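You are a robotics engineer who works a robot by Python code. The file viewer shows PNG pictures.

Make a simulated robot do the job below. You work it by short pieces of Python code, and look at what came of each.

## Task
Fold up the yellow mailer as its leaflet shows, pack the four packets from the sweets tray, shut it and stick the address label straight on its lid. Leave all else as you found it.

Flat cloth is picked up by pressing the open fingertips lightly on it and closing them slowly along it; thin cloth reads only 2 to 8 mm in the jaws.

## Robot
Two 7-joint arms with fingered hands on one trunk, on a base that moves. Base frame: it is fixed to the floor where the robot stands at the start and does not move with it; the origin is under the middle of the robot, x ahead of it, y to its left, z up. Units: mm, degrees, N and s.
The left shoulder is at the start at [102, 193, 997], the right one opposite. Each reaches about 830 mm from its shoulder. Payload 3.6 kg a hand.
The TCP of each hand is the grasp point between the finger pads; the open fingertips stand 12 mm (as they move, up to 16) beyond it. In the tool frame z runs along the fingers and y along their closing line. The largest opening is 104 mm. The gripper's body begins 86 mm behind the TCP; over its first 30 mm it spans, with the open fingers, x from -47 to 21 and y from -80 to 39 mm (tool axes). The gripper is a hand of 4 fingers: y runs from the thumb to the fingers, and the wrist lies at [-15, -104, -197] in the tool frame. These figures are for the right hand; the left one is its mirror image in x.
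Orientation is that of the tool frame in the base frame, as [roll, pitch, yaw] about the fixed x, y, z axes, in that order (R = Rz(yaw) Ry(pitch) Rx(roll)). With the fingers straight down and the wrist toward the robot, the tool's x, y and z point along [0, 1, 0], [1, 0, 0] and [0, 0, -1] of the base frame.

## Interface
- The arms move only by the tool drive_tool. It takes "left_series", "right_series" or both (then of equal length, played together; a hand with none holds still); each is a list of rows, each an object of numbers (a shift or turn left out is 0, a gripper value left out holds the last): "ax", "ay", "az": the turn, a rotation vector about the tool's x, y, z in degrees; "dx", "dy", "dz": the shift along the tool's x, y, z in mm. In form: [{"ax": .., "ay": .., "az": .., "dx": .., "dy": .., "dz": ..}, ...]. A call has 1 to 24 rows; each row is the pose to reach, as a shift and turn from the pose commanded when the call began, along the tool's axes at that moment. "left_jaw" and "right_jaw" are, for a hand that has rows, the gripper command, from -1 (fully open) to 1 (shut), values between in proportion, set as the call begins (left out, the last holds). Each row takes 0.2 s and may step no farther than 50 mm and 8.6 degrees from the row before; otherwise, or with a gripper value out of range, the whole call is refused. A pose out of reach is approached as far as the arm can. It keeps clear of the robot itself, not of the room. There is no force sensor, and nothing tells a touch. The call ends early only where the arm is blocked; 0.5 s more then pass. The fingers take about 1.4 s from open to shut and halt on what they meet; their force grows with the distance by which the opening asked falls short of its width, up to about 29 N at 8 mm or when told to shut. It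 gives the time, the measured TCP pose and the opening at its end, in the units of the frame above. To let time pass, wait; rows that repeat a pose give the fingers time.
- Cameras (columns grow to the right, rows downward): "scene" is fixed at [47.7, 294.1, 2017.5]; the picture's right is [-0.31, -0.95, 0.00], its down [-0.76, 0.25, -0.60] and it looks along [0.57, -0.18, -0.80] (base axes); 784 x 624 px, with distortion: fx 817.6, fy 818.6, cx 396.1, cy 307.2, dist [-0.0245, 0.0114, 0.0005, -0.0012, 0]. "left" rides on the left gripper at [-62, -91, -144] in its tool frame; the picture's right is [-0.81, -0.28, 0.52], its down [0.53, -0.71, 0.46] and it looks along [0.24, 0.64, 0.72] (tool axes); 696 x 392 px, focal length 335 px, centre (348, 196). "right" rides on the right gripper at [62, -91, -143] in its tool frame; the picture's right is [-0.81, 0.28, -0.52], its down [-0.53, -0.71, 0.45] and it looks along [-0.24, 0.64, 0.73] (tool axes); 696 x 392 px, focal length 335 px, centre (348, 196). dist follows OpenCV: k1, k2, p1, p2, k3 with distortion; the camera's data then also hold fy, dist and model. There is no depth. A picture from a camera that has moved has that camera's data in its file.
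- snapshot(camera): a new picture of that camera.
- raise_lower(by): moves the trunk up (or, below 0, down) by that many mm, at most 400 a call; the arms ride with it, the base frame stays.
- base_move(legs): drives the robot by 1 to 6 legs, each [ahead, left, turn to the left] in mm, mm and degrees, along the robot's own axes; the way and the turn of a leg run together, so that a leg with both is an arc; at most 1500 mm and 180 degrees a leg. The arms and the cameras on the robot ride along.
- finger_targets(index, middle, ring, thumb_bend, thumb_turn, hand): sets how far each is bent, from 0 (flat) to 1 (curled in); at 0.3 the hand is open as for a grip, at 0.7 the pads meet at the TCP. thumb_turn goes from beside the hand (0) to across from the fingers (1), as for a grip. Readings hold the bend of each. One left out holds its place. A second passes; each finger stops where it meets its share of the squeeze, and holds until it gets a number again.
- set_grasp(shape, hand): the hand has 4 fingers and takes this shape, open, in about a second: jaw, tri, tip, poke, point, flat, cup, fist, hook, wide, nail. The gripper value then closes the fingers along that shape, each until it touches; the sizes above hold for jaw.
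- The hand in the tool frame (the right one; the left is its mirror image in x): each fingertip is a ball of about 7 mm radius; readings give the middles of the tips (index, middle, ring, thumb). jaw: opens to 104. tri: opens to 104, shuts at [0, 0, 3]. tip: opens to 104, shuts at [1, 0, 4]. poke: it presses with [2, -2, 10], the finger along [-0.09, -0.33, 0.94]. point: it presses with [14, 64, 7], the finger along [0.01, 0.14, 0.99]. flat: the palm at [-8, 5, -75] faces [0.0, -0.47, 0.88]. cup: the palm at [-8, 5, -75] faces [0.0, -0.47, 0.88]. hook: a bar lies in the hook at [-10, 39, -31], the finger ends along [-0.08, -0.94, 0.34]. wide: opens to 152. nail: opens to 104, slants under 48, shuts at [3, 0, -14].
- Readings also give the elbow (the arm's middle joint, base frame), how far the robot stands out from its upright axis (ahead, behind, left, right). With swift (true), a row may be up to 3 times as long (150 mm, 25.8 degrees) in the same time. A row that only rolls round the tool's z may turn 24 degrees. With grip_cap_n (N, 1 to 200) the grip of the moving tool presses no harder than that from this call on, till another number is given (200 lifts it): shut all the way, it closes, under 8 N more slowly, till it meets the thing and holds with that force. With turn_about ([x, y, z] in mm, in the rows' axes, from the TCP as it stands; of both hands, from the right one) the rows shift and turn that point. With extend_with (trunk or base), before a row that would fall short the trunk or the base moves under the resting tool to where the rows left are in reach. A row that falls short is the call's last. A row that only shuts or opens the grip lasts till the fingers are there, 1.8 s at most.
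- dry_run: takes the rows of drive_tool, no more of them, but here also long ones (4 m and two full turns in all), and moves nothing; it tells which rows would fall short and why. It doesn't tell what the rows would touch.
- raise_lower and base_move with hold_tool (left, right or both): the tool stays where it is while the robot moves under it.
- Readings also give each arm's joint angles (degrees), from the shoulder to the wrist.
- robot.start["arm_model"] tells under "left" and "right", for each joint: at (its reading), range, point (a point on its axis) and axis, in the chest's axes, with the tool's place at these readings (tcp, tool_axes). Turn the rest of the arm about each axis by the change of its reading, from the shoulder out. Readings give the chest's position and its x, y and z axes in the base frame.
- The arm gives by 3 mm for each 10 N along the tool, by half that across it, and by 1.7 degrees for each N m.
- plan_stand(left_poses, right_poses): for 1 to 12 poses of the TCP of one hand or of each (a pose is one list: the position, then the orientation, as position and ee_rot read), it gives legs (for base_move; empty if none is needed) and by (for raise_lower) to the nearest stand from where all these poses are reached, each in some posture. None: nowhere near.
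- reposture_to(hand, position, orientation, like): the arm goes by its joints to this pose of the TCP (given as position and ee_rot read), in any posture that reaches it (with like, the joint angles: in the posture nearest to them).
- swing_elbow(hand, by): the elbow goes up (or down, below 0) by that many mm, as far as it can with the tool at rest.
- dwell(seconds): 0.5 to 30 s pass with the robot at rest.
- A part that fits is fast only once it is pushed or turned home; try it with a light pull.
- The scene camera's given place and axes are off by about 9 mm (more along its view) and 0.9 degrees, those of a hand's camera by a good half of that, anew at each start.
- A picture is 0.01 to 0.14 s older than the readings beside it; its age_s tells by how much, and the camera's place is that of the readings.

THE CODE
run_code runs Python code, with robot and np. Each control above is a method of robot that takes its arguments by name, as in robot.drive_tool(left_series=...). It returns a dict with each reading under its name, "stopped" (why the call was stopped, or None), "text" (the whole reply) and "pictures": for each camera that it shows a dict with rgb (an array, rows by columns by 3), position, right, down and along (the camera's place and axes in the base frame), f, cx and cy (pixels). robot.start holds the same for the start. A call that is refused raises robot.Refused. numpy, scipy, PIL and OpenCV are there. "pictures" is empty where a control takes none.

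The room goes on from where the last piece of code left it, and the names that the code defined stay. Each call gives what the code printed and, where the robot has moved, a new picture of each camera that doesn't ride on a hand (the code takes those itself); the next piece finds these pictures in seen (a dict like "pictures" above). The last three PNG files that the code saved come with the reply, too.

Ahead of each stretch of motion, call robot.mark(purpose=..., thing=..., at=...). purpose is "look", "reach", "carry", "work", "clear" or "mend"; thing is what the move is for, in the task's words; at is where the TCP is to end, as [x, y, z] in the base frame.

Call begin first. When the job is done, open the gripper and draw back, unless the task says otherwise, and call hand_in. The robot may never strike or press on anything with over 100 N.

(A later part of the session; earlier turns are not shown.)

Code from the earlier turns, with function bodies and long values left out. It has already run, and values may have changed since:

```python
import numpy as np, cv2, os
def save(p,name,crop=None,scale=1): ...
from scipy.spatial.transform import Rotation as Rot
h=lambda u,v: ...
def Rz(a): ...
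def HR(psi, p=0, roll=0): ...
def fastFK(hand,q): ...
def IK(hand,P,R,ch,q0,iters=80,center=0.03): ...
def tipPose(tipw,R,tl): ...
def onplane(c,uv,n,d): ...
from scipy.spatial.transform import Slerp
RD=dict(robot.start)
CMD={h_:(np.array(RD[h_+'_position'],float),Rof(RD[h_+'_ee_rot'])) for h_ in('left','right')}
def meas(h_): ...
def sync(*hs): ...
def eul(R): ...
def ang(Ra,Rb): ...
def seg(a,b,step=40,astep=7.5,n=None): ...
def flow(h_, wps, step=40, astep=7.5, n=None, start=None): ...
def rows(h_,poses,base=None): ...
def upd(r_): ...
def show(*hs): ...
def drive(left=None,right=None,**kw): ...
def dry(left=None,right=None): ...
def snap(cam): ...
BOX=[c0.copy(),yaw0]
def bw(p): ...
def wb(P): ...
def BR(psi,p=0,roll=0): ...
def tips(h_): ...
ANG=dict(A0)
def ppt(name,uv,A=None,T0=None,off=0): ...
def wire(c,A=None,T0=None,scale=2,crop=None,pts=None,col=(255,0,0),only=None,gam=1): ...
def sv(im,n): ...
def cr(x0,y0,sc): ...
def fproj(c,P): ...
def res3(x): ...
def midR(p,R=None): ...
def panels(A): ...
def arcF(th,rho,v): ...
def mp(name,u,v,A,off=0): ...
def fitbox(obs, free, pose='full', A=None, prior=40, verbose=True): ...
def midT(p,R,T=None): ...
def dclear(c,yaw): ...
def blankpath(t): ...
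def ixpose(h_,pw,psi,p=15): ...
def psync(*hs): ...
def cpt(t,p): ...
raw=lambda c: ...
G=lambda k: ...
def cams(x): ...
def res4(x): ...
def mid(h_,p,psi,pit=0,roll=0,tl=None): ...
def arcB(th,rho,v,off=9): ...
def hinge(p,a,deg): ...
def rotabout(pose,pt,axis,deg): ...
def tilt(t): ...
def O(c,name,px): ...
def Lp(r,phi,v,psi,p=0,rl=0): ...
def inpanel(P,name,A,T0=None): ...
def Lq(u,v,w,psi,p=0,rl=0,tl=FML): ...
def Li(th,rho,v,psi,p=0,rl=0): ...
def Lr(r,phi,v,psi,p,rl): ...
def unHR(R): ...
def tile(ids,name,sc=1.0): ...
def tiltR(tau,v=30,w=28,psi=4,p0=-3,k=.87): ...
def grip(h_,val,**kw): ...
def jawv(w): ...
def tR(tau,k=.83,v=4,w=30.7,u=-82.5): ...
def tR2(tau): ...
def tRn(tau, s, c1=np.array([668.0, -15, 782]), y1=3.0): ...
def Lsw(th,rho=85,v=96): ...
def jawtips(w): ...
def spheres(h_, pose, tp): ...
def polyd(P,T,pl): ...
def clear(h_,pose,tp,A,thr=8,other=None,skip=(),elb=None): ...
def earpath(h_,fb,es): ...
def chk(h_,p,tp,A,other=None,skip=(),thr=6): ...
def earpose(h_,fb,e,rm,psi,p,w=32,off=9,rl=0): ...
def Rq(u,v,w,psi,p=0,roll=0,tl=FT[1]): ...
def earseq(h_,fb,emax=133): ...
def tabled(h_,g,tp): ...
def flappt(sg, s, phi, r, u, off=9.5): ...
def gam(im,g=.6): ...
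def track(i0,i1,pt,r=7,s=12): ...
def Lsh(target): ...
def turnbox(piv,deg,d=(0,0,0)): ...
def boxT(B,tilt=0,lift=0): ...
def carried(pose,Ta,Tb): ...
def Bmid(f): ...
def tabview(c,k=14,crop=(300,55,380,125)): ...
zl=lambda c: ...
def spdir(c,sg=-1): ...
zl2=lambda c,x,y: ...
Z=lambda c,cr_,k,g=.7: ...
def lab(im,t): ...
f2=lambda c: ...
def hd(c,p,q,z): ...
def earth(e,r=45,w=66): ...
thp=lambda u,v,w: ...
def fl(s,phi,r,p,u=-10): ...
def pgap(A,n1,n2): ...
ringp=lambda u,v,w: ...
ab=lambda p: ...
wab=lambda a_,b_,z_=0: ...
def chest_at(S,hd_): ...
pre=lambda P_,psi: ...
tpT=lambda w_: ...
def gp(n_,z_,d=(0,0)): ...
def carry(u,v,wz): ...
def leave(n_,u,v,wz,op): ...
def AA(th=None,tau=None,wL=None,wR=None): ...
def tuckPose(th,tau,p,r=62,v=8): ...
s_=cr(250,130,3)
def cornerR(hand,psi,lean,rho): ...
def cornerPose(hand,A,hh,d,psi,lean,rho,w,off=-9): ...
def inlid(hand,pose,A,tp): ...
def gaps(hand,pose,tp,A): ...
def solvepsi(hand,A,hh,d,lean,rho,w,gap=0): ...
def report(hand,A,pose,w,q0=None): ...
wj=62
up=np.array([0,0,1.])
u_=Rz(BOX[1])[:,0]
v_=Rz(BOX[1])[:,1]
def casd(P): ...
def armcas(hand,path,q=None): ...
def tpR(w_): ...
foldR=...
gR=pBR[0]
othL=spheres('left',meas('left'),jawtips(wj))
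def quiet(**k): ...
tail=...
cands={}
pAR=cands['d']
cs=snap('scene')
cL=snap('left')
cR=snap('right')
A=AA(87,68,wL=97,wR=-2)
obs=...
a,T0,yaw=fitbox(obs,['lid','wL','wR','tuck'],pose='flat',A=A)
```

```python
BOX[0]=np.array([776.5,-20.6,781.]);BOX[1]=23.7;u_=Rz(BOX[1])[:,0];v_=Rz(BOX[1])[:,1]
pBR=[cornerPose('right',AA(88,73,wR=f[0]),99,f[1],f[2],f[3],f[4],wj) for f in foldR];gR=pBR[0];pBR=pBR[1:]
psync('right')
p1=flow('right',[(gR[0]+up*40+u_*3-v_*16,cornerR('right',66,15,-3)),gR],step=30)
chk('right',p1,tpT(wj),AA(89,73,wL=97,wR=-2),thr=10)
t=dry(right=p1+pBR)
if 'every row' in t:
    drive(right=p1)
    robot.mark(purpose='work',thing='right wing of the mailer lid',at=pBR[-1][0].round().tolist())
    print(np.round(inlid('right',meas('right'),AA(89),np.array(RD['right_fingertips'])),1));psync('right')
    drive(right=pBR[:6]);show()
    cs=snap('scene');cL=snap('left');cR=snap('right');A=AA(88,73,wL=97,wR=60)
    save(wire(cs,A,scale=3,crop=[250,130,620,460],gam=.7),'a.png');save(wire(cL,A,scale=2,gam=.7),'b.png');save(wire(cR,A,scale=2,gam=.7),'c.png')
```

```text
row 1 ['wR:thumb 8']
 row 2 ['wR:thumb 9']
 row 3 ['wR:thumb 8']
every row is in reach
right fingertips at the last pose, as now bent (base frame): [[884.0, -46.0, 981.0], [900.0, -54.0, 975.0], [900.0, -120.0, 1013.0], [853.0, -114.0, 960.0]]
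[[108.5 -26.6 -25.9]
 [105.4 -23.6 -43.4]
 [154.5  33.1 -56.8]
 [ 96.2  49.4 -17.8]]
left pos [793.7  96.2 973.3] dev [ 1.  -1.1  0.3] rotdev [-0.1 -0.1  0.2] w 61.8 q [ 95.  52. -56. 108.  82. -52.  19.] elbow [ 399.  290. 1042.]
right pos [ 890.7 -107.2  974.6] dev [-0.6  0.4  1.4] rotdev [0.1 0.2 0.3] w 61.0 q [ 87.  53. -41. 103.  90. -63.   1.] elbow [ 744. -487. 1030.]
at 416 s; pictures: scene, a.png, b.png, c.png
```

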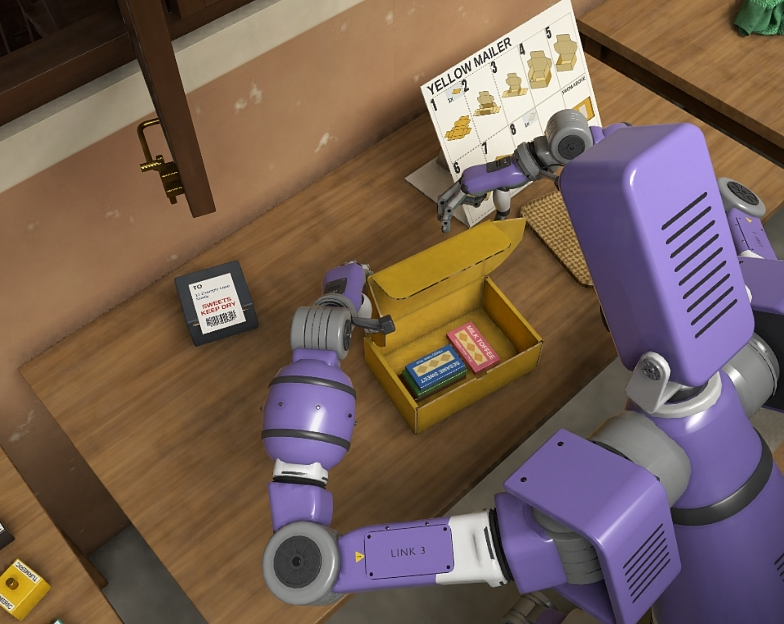

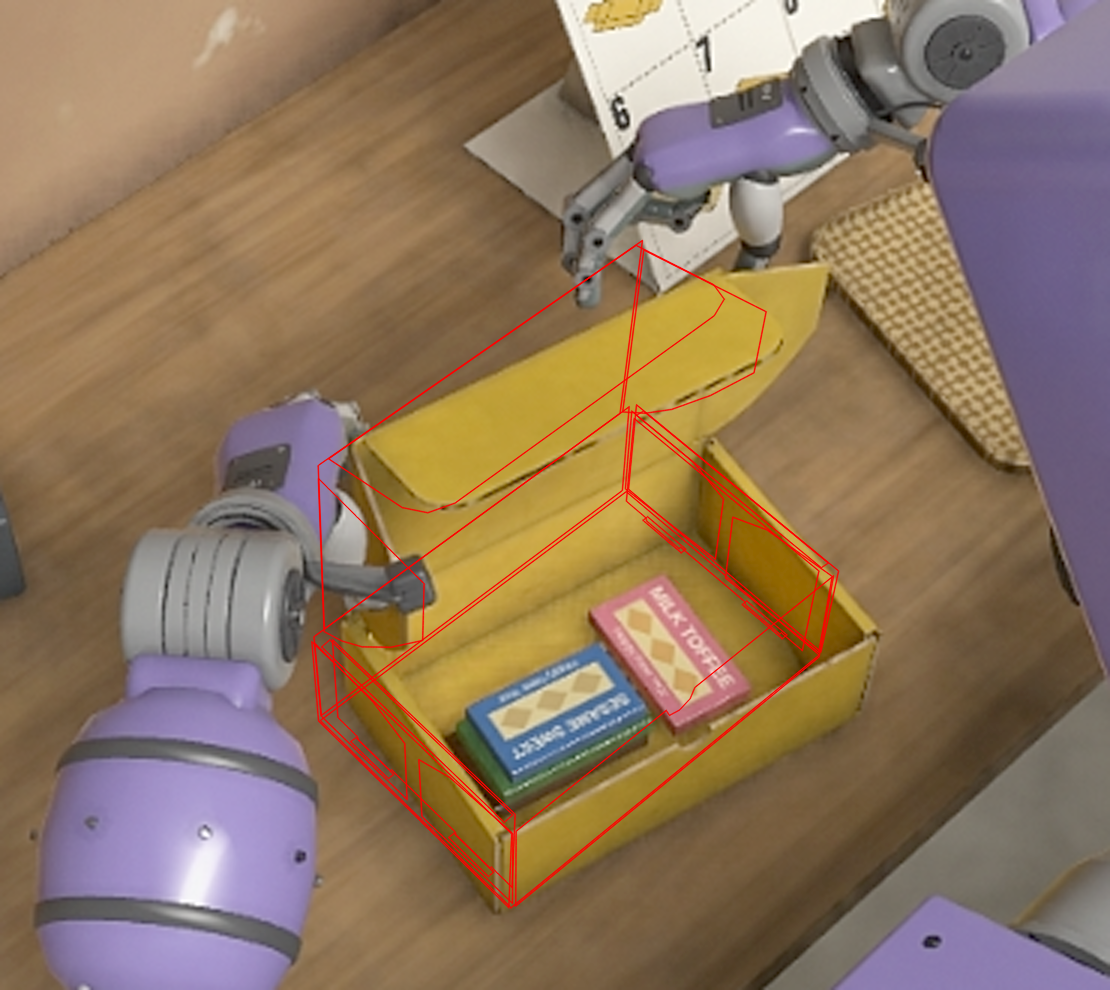

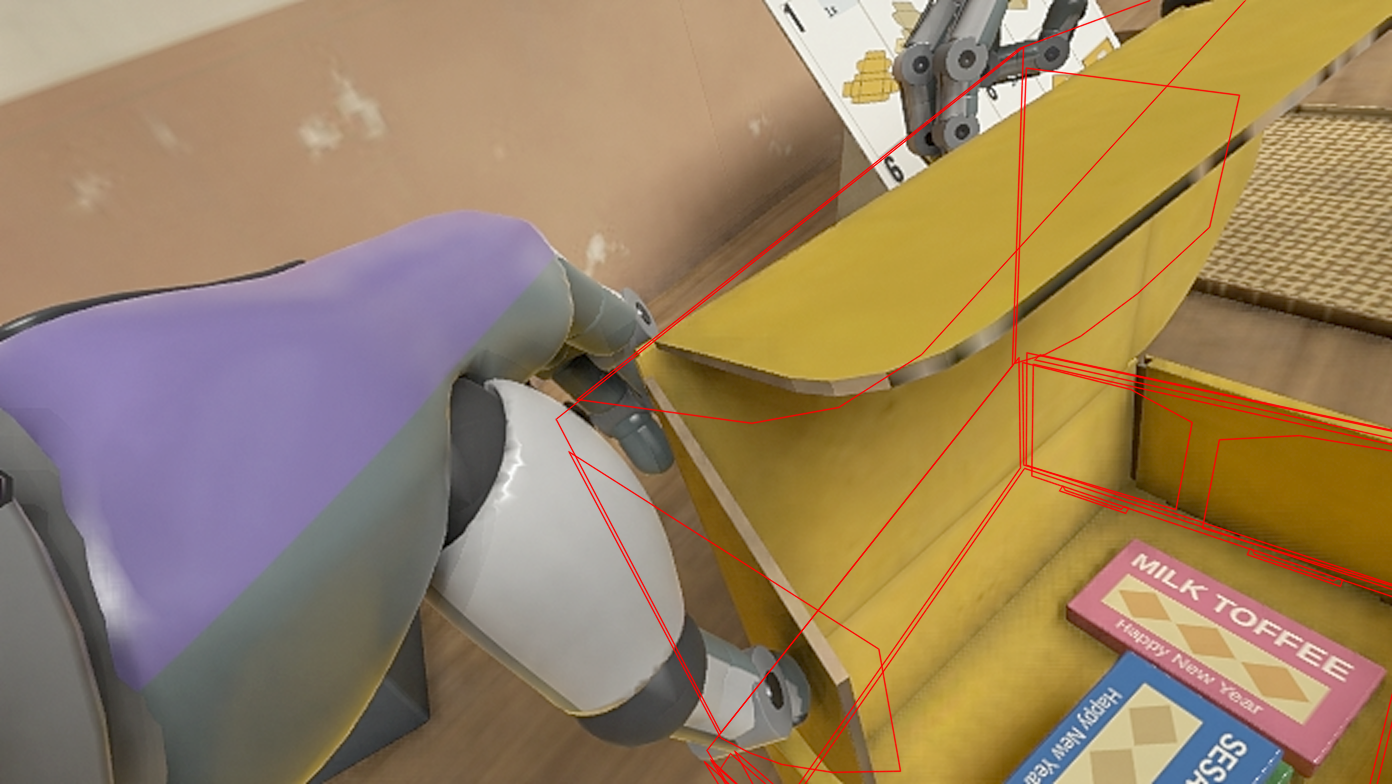

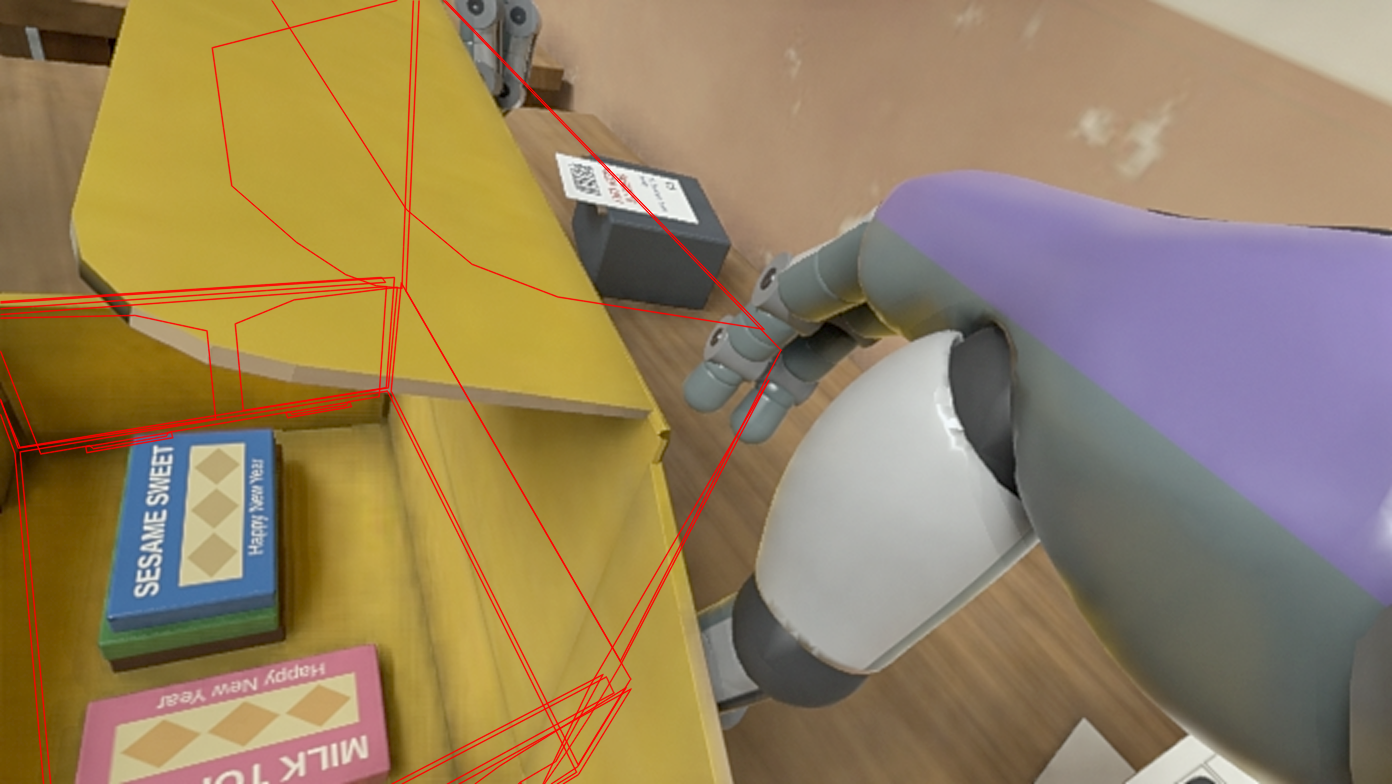

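```python
BOXold=[BOX[0].copy(),BOX[1]];BOX[0]=np.array([765,-45,781.5]);BOX[1]=11
obs=[(cs,'F',(-162,122),s_(506,836)),(cs,'F',(-162,-122),s_(872,640)),(cs,'F',(-162,11),s_(679,741)),(cs,'F',(-162,-11),s_(712,722)),(cs,'wR',(283.5,-186),s_(828,265)),(cs,'sR',(81,-206.5),s_(715,438)),(cs,'lid',(315.5,114.5),s_(354,441)),(cs,'lid',(315.5,-114.5),s_(720,269)),(cs,'tuck',(315.5,108.5),s_(366,440)),
(cR,'lid',(315.5,-114.5),h(662,434)),(cR,'tuck',(315.5,-108.5),h(648,418)),(cR,'base',(81.3,118),h(386,421)) ,(cR,'tuck',(374,-108.5),h(293,381)),
(cL,'wL',(283.5,186),h(851,678)),(cL,'lid',(315.5,114.5),h(640,358)),(cL,'tuck',(315.5,108.5),h(655,347)),(cL,'tuck',(392.5,90),h(893,386)),(cL,'sR',(81,-206.5),h(1152,356))]
print(list(panels(ANG)))
obs=[o for o in obs if o[1] in panels(ANG)]
a,T0,yaw=fitbox(obs,['lid','wL','wR','tuck'],pose='flat',A=AA(88,73,wL=80,wR=10))
save(wire(cs,a,T0,scale=3,crop=[250,130,620,460],gam=.7),'a.png');save(wire(cL,a,T0,scale=2,gam=.7),'b.png');save(wire(cR,a,T0,scale=2,gam=.7),'c.png')
```

```text
['base', 'F', 'B', 'lid', 'tuck', 'wL', 'eFL', 'eBL', 'sL', 'spL', 'fL', 'slotLF', 'slotLB', 'wR', 'eFR', 'eBR', 'sR', 'spR', 'fR', 'slotRF', 'slotRB']
pos [754.1 -33.7 781.2] roll,pitch [-0.1  0.1] yaw 13.05 {'lid': (0.9, 0.3), 'wL': (85.3, 0.5), 'wR': (5.1, 1.7), 'tuck': (80.0, 0.6)}
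res [ 2.7  2.   2.4  2.6  0.2  0.5  2.2  0.1  1.9  4.7  4.2  3.3 16.5  1.8  9.6  5.4 43.9  1.7]
at 416 s; pictures: a.png, b.png, c.png
```

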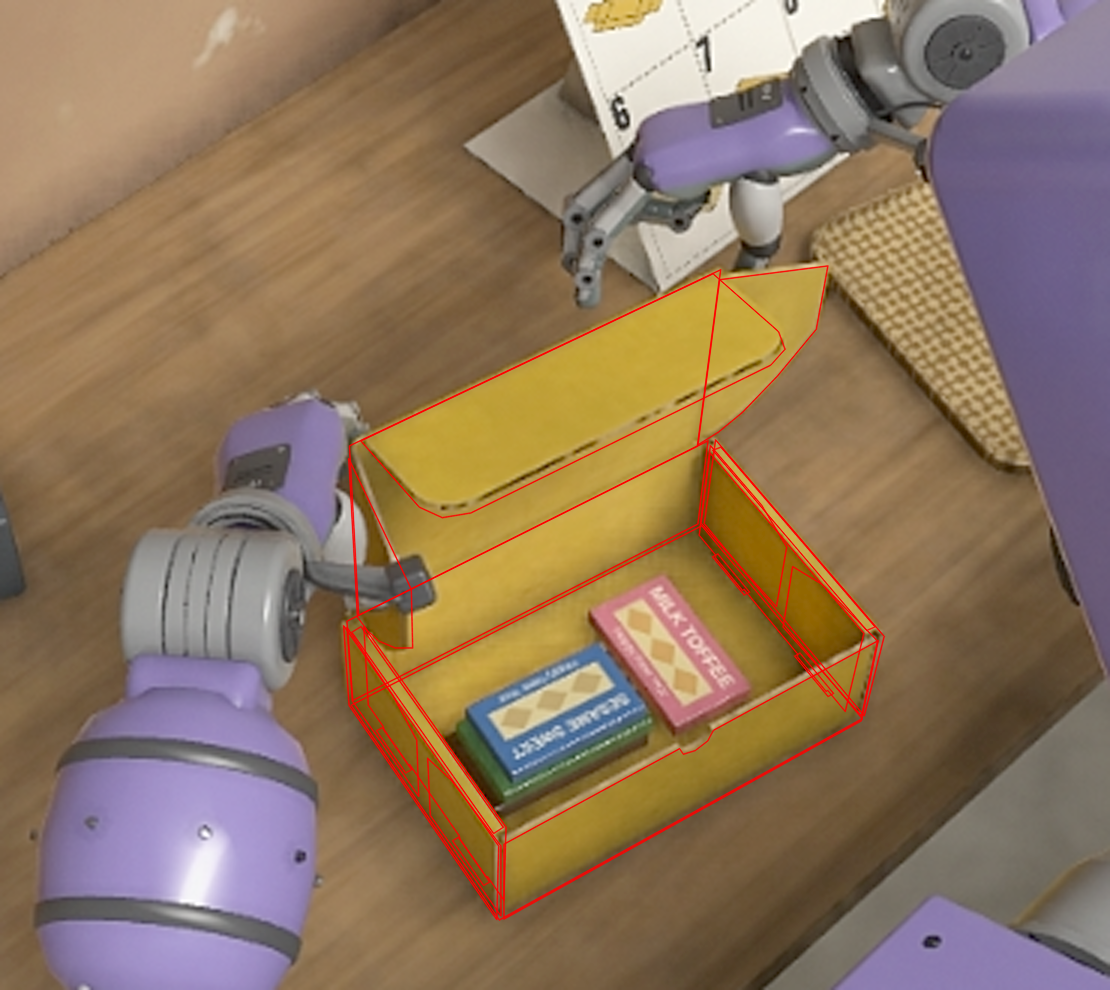

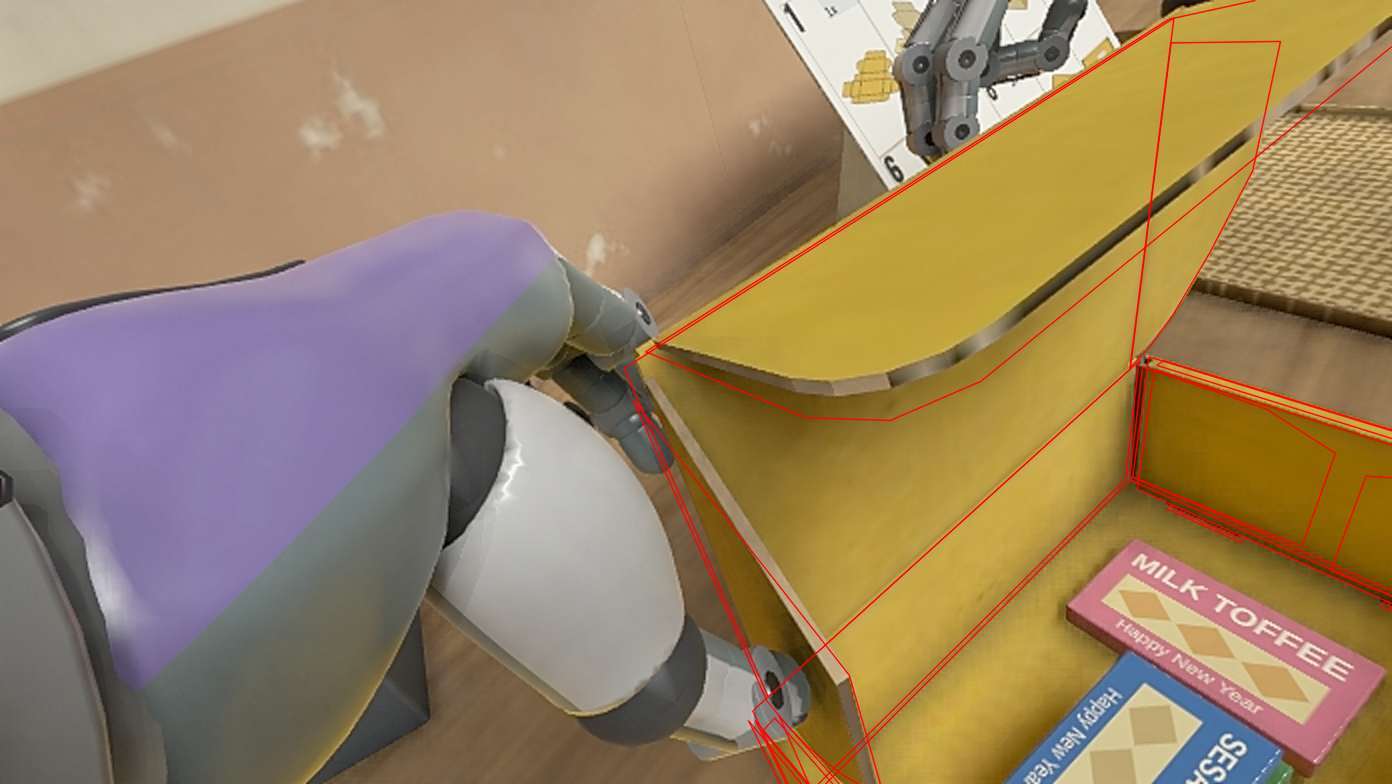

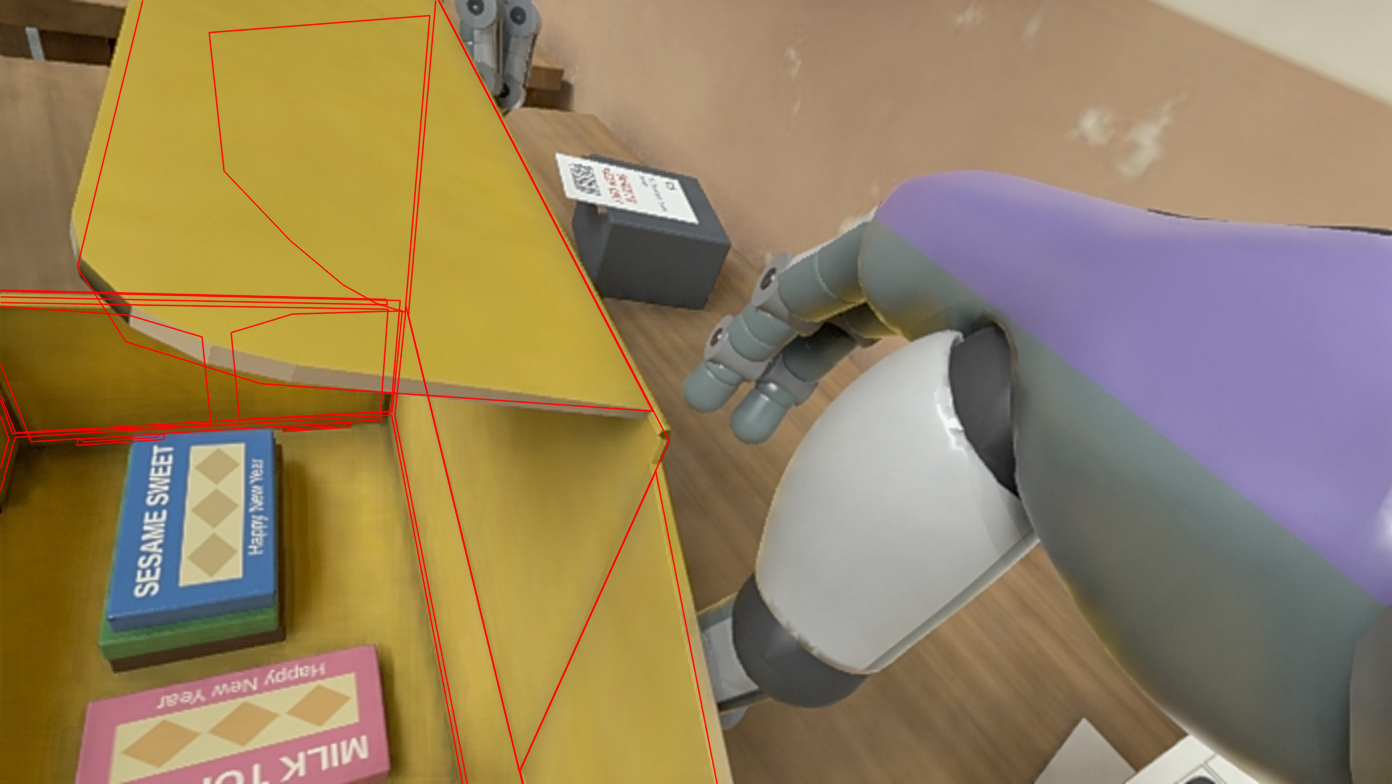

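```python
BOX[0]=np.array([754.1,-33.7,781.5]);BOX[1]=13.05;u_=Rz(BOX[1])[:,0];v_=Rz(BOX[1])[:,1]
psync();A1=AA(89.6,74,wL=85,wR=5)
for h_ in('left','right'):
    print(h_,np.round(wb(CMD[h_][0])),np.round(inlid(h_,CMD[h_],A1,np.array(RD[h_+'_fingertips'])*([-1,1,1] if h_=='left' else 1))).tolist())
Ah=AA(92,74,wL=61,wR=-2);Cc=mp('lid',315.5,0,Ah);Tt=mp('tuck',392.5,0,Ah);print(Cc,Tt)
vL=48;mid=(Cc+Tt)/2;pe=-13
Rh=BR(0,pe);gH=(bw((mid[0]+1,vL,mid[2]))+Rh[:,2]*11,Rh);print(wb(gH[0]))
pL=flow('left',[(bw((62,122,205)),cornerR('left',22,20,0)),(bw((55,108,232)),cornerR('left',10,10,-6)),(gH[0]+v_*25+up*1,cornerR('left',2,2,-12)),gH],step=24)
ws=np.minimum(100,62+np.arange(1,len(pL)+1)*13)
for g,w_ in zip(pL,ws): print(np.round(wb(g[0])),clear('left',g,jawtips(w_),AA(92,74,wL=61),thr=10),np.round(inlid('left',g,Ah,jawtips(w_))[[0,3]]).tolist())
print(clear('left',gH,jawtips(80),Ah,thr=10),armcas('left',pL))
foldR=[(-15,57,80,10,-7),(0,57,77,11,-6),(12,56,70,12,-5),(24,55,62,14,-4),(36,54,55,16,-3),(48,52,48,18,-2),(60,50,43,20,-1),(72,48,40,22,0),(83,47,38,23,0),(92,46,37,24,0),(99,45,37,24,0)]
gR=cornerPose('right',AA(94,74,wR=foldR[0][0]),97,*foldR[0][1:],wj)
pR=flow('right',[(CMD['right'][0]+u_*16-v_*8,Slerp([0,1],Rot.from_matrix([CMD['right'][1],gR[1]]))(.4).as_matrix()),gR],n=len(pL))
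for g in pR: print('R',np.round(wb(g[0])),np.round(inlid('right',g,AA(94),tpT(wj))[[0,3]]).tolist(),clear('right',g,tpT(wj),AA(94,74,wR=-2),thr=8,other=spheres('left',gH,jawtips(100))))
t=dry(left=pL,right=pR)
```

```text
left [ 68. 118. 192.] [[115.0, -19.0, -16.0], [111.0, -5.0, -24.0], [108.0, 11.0, -30.0], [97.0, 15.0, 49.0]]
right [ 116. -102.  193.] [[116.0, -48.0, -48.0], [112.0, -39.0, -63.0], [153.0, 24.0, -53.0], [98.0, 16.0, -10.0]]
[ 89.9   0.  238.2] [ 14.7   0.  263.8]
[ 50.8  48.  240.3]
[ 62. 122. 204.] ['lid:indextip 3', 'wL:thumb 4'] [[126.0, -16.0, -12.0], [110.0, 21.0, 68.0]]
[ 60. 120. 215.] ['lid:indextip 8'] [[134.0, -17.0, -17.0], [124.0, 19.0, 79.0]]
[ 57. 114. 226.] [] [[140.0, -21.0, -21.0], [138.0, 11.0, 89.0]]
[ 55. 106. 233.] [] [[143.0, -25.0, -20.0], [149.0, -1.0, 92.0]]
[ 52.  89. 239.] ['lid:indextip 9', 'tuck:thumb 7'] [[145.0, -38.0, -18.0], [159.0, -21.0, 95.0]]
[ 51.  69. 241.] ['lid:indextip 7', 'tuck:thumb 8'] [[143.0, -54.0, -16.0], [164.0, -45.0, 97.0]]
[ 51.  48. 240.] ['lid:middletip 7', 'tuck:thumb 8'] [[141.0, -74.0, -16.0], [164.0, -68.0, 96.0]]
['lid:middletip -3', 'tuck:thumb 1'] [124, 120, 124, 135, 157, 163, 173]
R [ 125. -105.  193.] [[120.0, -47.0, -47.0], [100.0, 20.0, -12.0]] ['wR:thenar -3']
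R [ 131. -108.  193.] [[119.0, -45.0, -50.0], [101.0, 25.0, -20.0]] ['wR:thenar 5']
R [ 132. -111.  193.] [[119.0, -43.0, -49.0], [101.0, 29.0, -24.0]] []
R [ 131. -114.  192.] [[117.0, -40.0, -46.0], [101.0, 33.0, -25.0]] []
R [ 130. -119.  191.] [[115.0, -36.0, -42.0], [100.0, 39.0, -26.0]] []
R [ 127. -124.  189.] [[112.0, -31.0, -37.0], [99.0, 45.0, -25.0]] []
R [ 122. -131.  187.] [[109.0, -24.0, -30.0], [97.0, 52.0, -23.0]] []
every row is in reach
left fingertips at the last pose, as now bent (base frame): [[828.0, 26.0, 1009.0], [825.0, 43.0, 1009.0], [822.0, 60.0, 1013.0], [754.0, 16.0, 1027.0]]
right fingertips at the last pose, as now bent (base frame): [[893.0, -94.0, 970.0], [911.0, -93.0, 967.0], [937.0, -145.0, 1017.0], [904.0, -169.0, 957.0]]
at 416 s; pictures: scene
```

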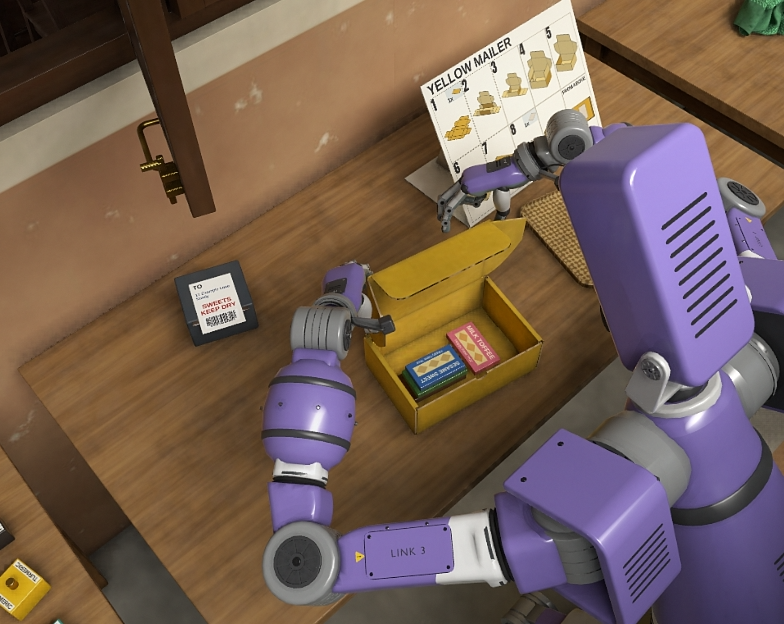

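```python
robot.mark(purpose='mend',thing='hold the mailer by its tuck flap so that the right wing can be folded',at=gH[0].round().tolist())
drive(left=pL,right=pR,left_jaw=-1.0);show()
cs=snap('scene');cL=snap('left');cR=snap('right');A=AA(93,74,wL=62,wR=-2)
print(RD['left_fingertips'])
save(wire(cs,A,scale=3,crop=[250,130,620,460],gam=.7),'a.png');save(wire(cL,A,scale=2,gam=.7),'b.png');save(wire(cR,A,scale=2,gam=.7),'c.png')
```

```text
left pos [ 790.2   23.4 1022.2] dev [-2.6 -1.1  0.4] rotdev [ 0.1  0.  -0.2] w 102.1 q [122.  24. -70. 100.  73. -98.  59.] elbow [ 538.  219. 1140.]
right pos [ 905.7 -130.5  965.9] dev [ 2.8  2.9 -2.5] rotdev [-0.  -0.  -0.1] w 61.3 q [ 94.  47. -43.  85. 102. -81. -34.] elbow [ 763. -455. 1035.]
[[-5.6, 59.4, 2.3], [11.0, 59.0, 3.8], [28.2, 59.4, -0.1], [0.5, -60.3, 2.7]]
at 419 s; pictures: scene, a.png, b.png, c.png
```

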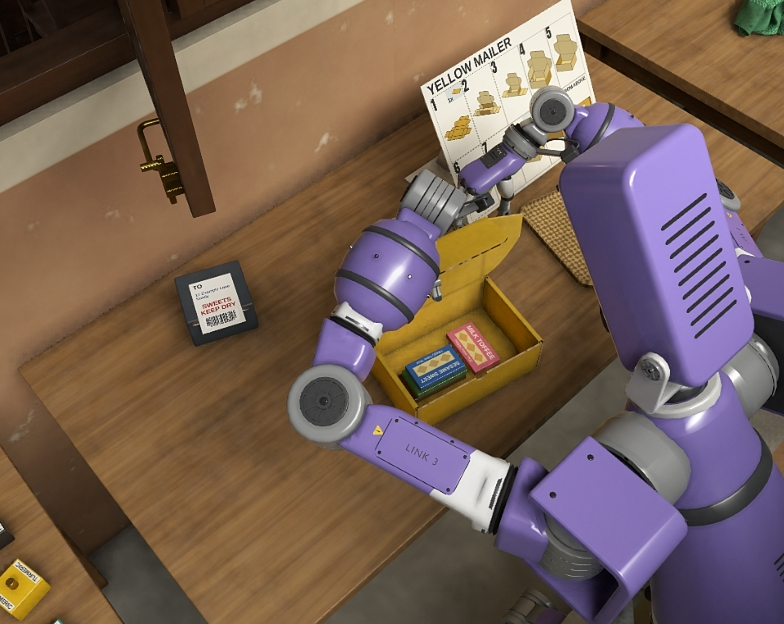

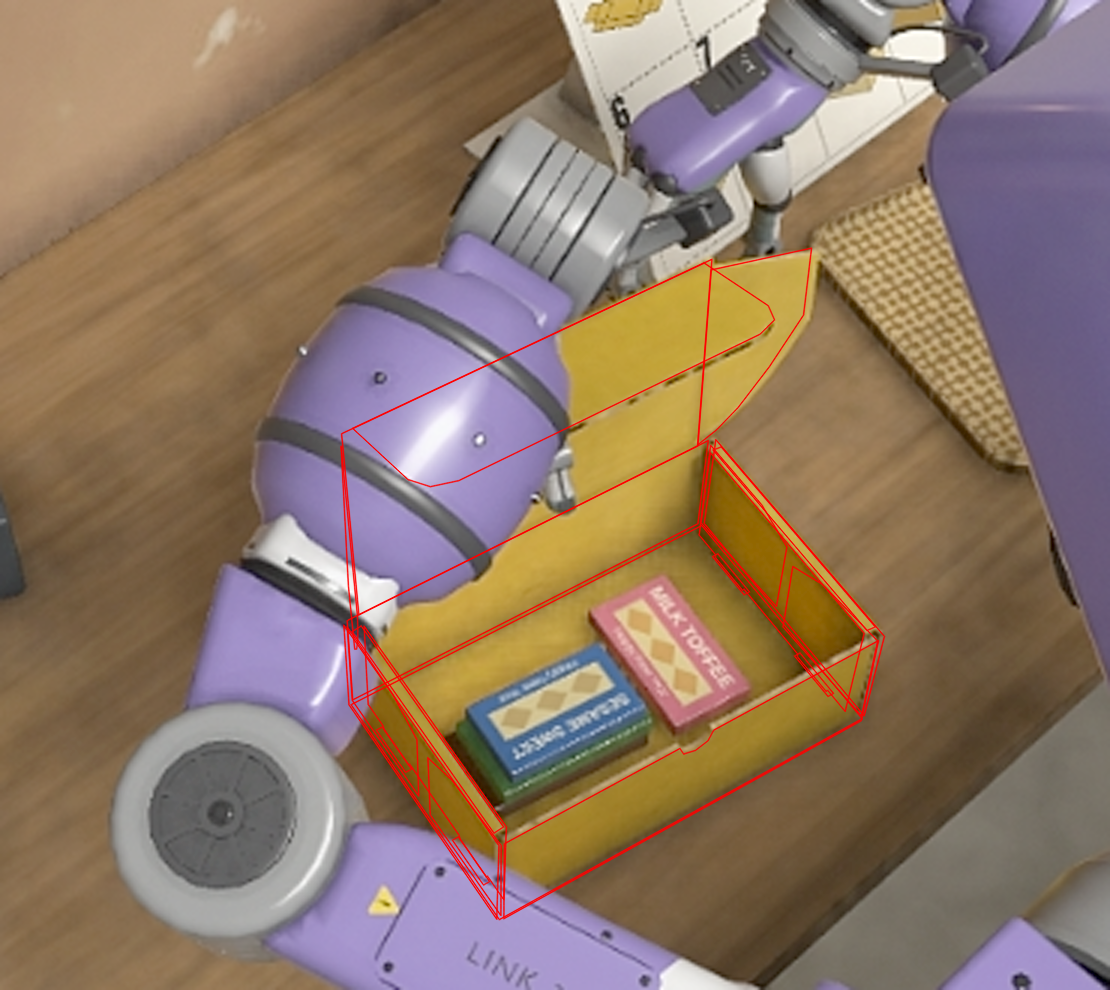

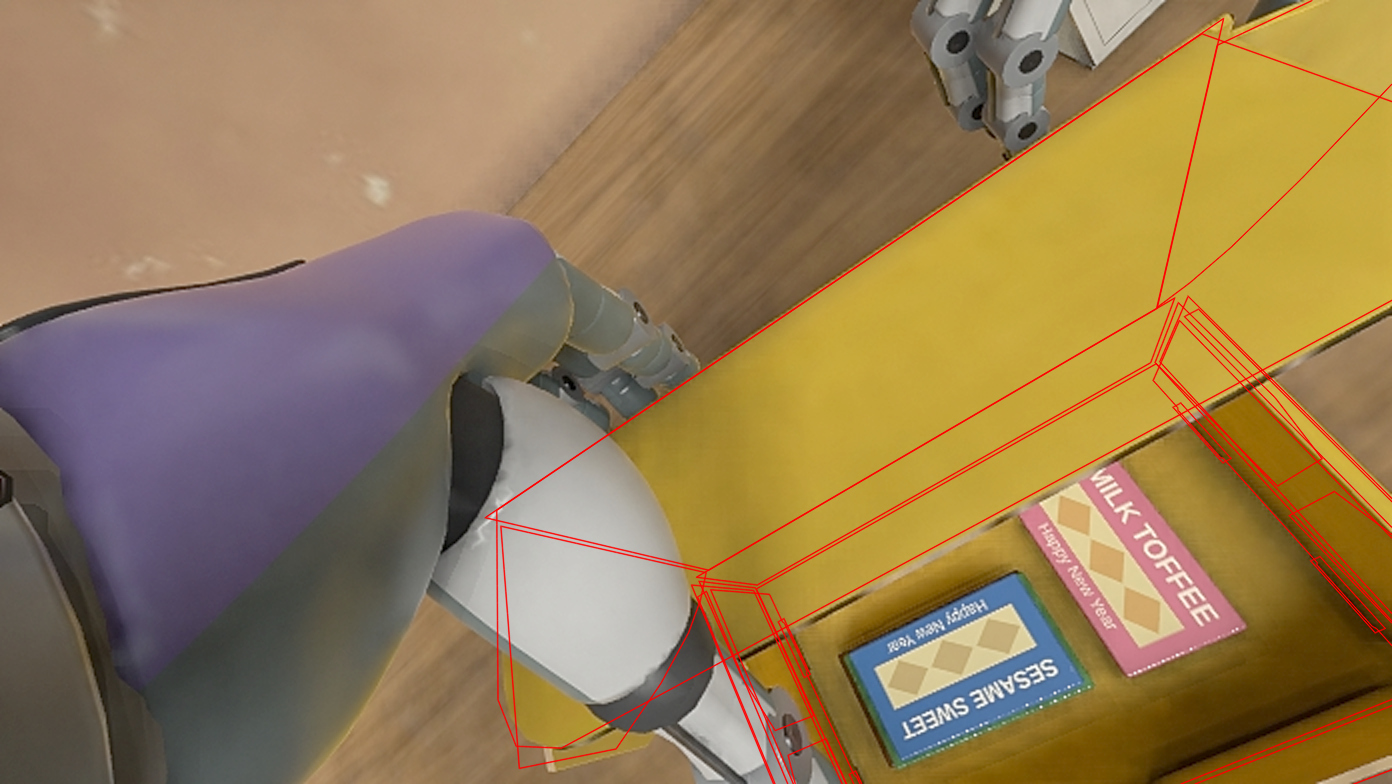

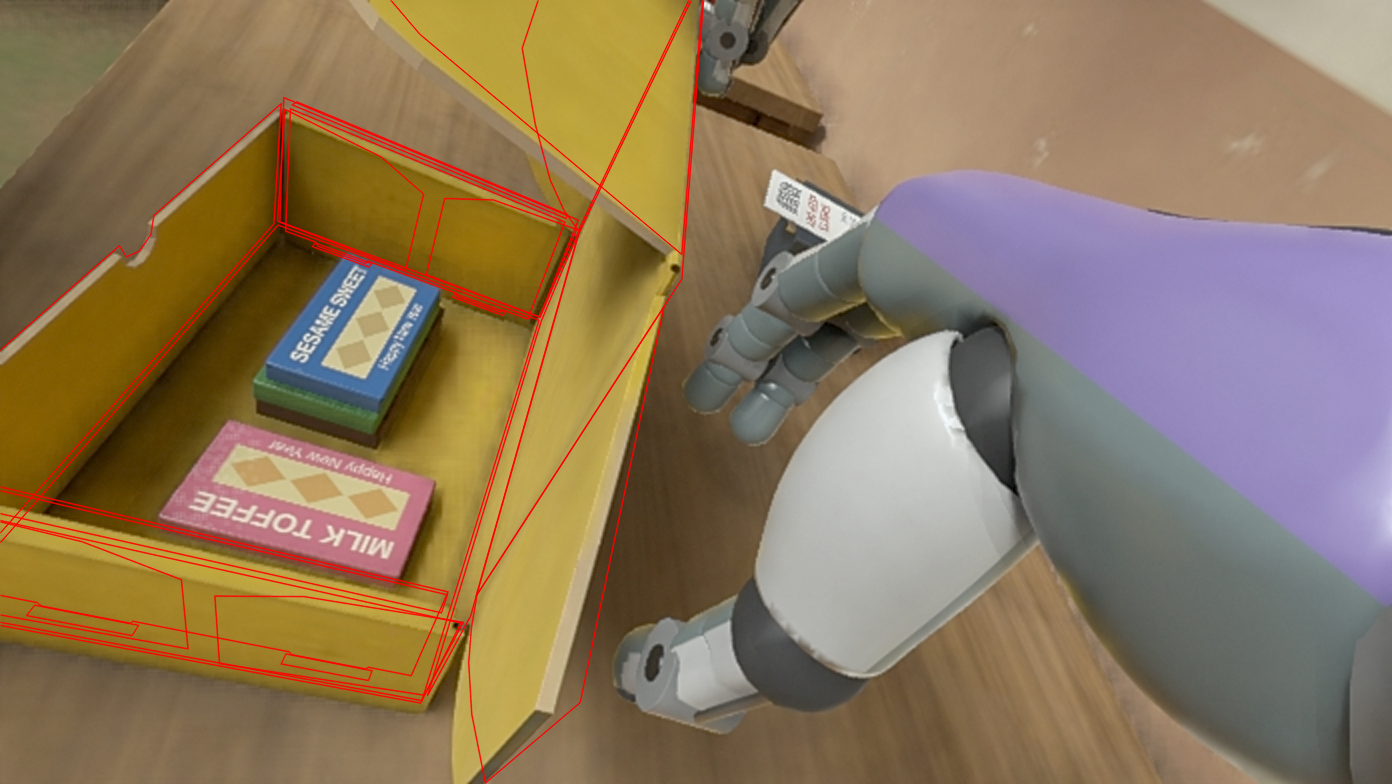

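```python
grip('left',1.0,grip_cap_n=8);print(RD['left_fingertips'])
cs=snap('scene');cL=snap('left');cR=snap('right');A=AA(91,74,wL=64,wR=4)
save(wire(cL,A,scale=2,gam=.7),'b.png');save(wire(cR,A,scale=2,gam=.7),'c.png')
```

```text
grip left 75.4 t 421.1
[[-5.8, 47.5, 3.6], [10.9, 48.1, 4.2], [27.9, 48.4, 0.0], [0.1, -39.8, 3.0]]
at 421 s; pictures: scene, b.png, c.png
```

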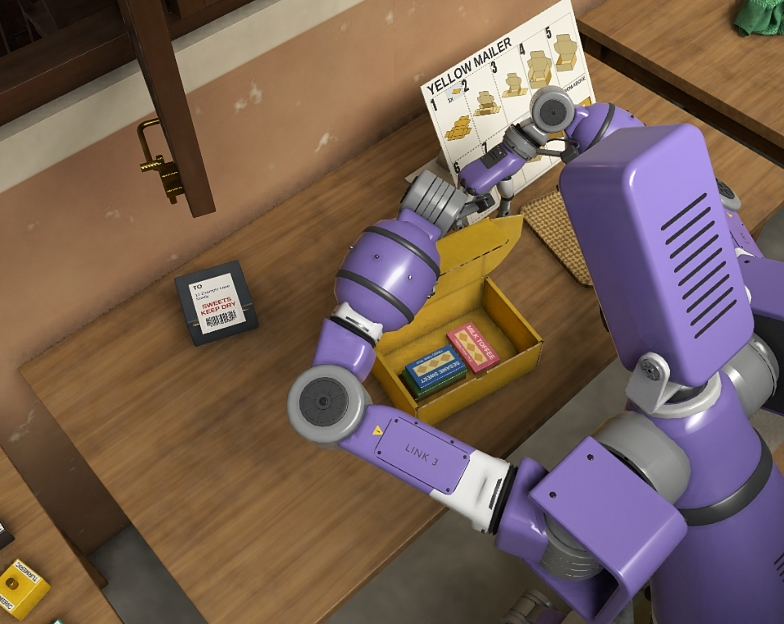

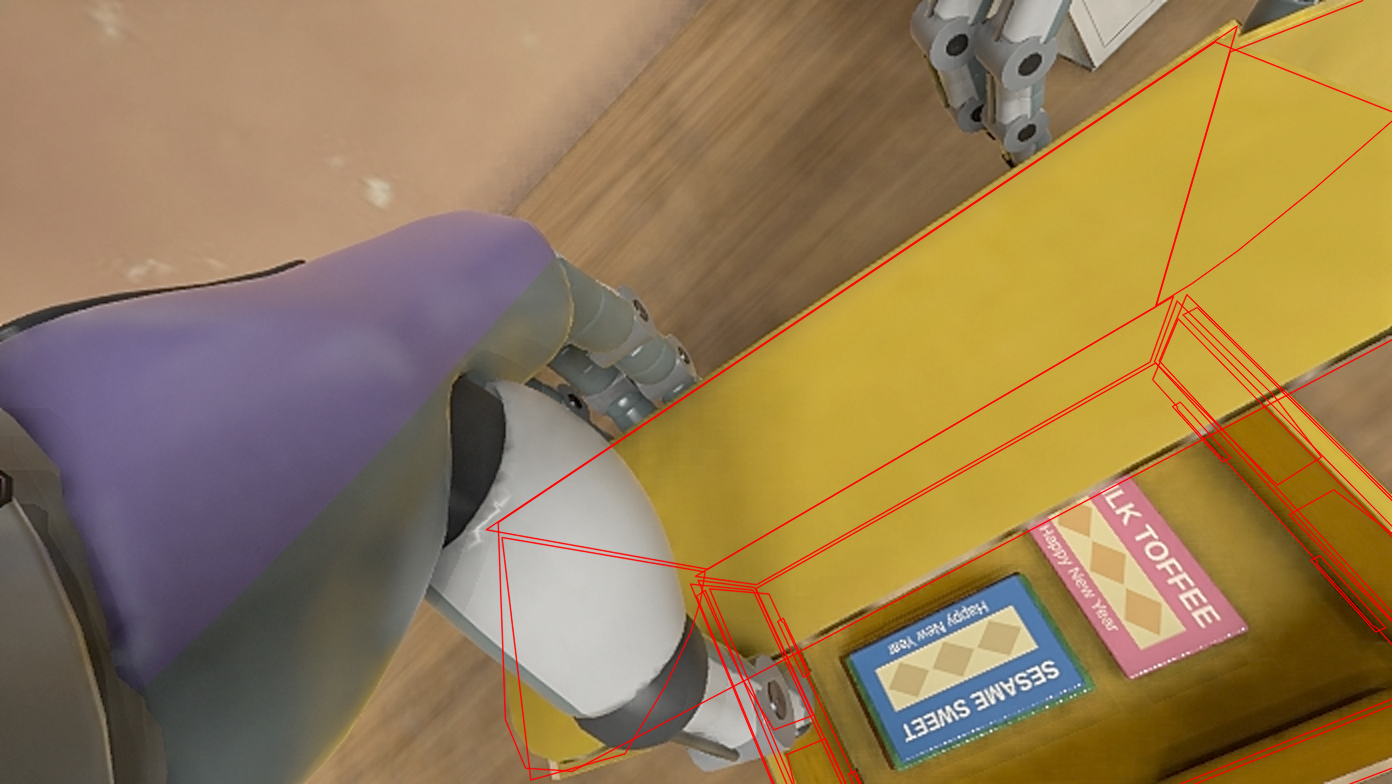

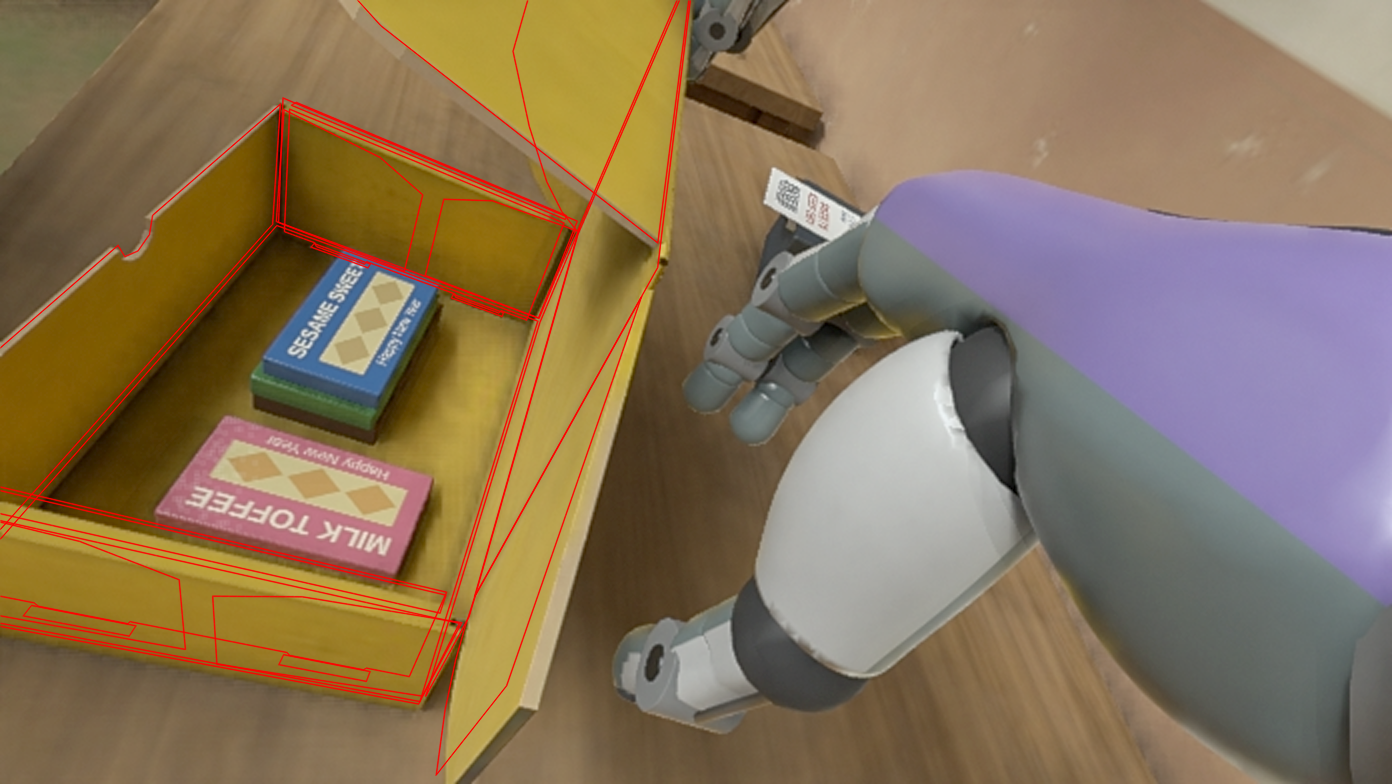

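```python
psync('right')
pBR=[cornerPose('right',AA(91.5,74,wR=f[0]),98,f[1],f[2],f[3],f[4],wj) for f in foldR][1:]
othL=spheres('left',meas('left'),np.array(RD['left_fingertips'])*[-1,1,1])
for f,g in zip(foldR[1:],pBR):
    c=clear('right',g,tpT(wj),AA(91.5,74,wR=f[0]),thr=1,other=othL,skip=('wR',))
    if c: print(f,c)
robot.mark(purpose='work',thing='right wing of the mailer lid',at=pBR[-1][0].round().tolist())
drive(right=pBR[:6]);show()
cs=snap('scene');cL=snap('left');cR=snap('right');A=AA(91.5,74,wL=65,wR=60)
save(wire(cs,A,scale=3,crop=[250,130,620,460],gam=.7),'a.png');save(wire(cR,A,scale=2,gam=.7),'c.png')
```

```text
(72, 48, 40, 22, 0) ['lid:indextip 1']
(83, 47, 38, 23, 0) ['lid:indextip -0']
(92, 46, 37, 24, 0) ['lid:indextip -0']
(99, 45, 37, 24, 0) ['lid:indextip 0']
left pos [ 790.9   22.8 1022.9] dev [-1.9 -1.7  1.1] rotdev [-0.1 -0.2 -0.5] w 78.2 q [122.  25. -70. 100.  73. -98.  59.] elbow [ 537.  217. 1140.]
right pos [ 854.7 -140.2  975.7] dev [-2.  -1.2  0.7] rotdev [ 0.1 -0.   0.1] w 63.0 q [ 81.  66. -40. 120.  81. -56.  21.] elbow [ 711. -548. 1046.]
at 423 s; pictures: scene, a.png, c.png
```

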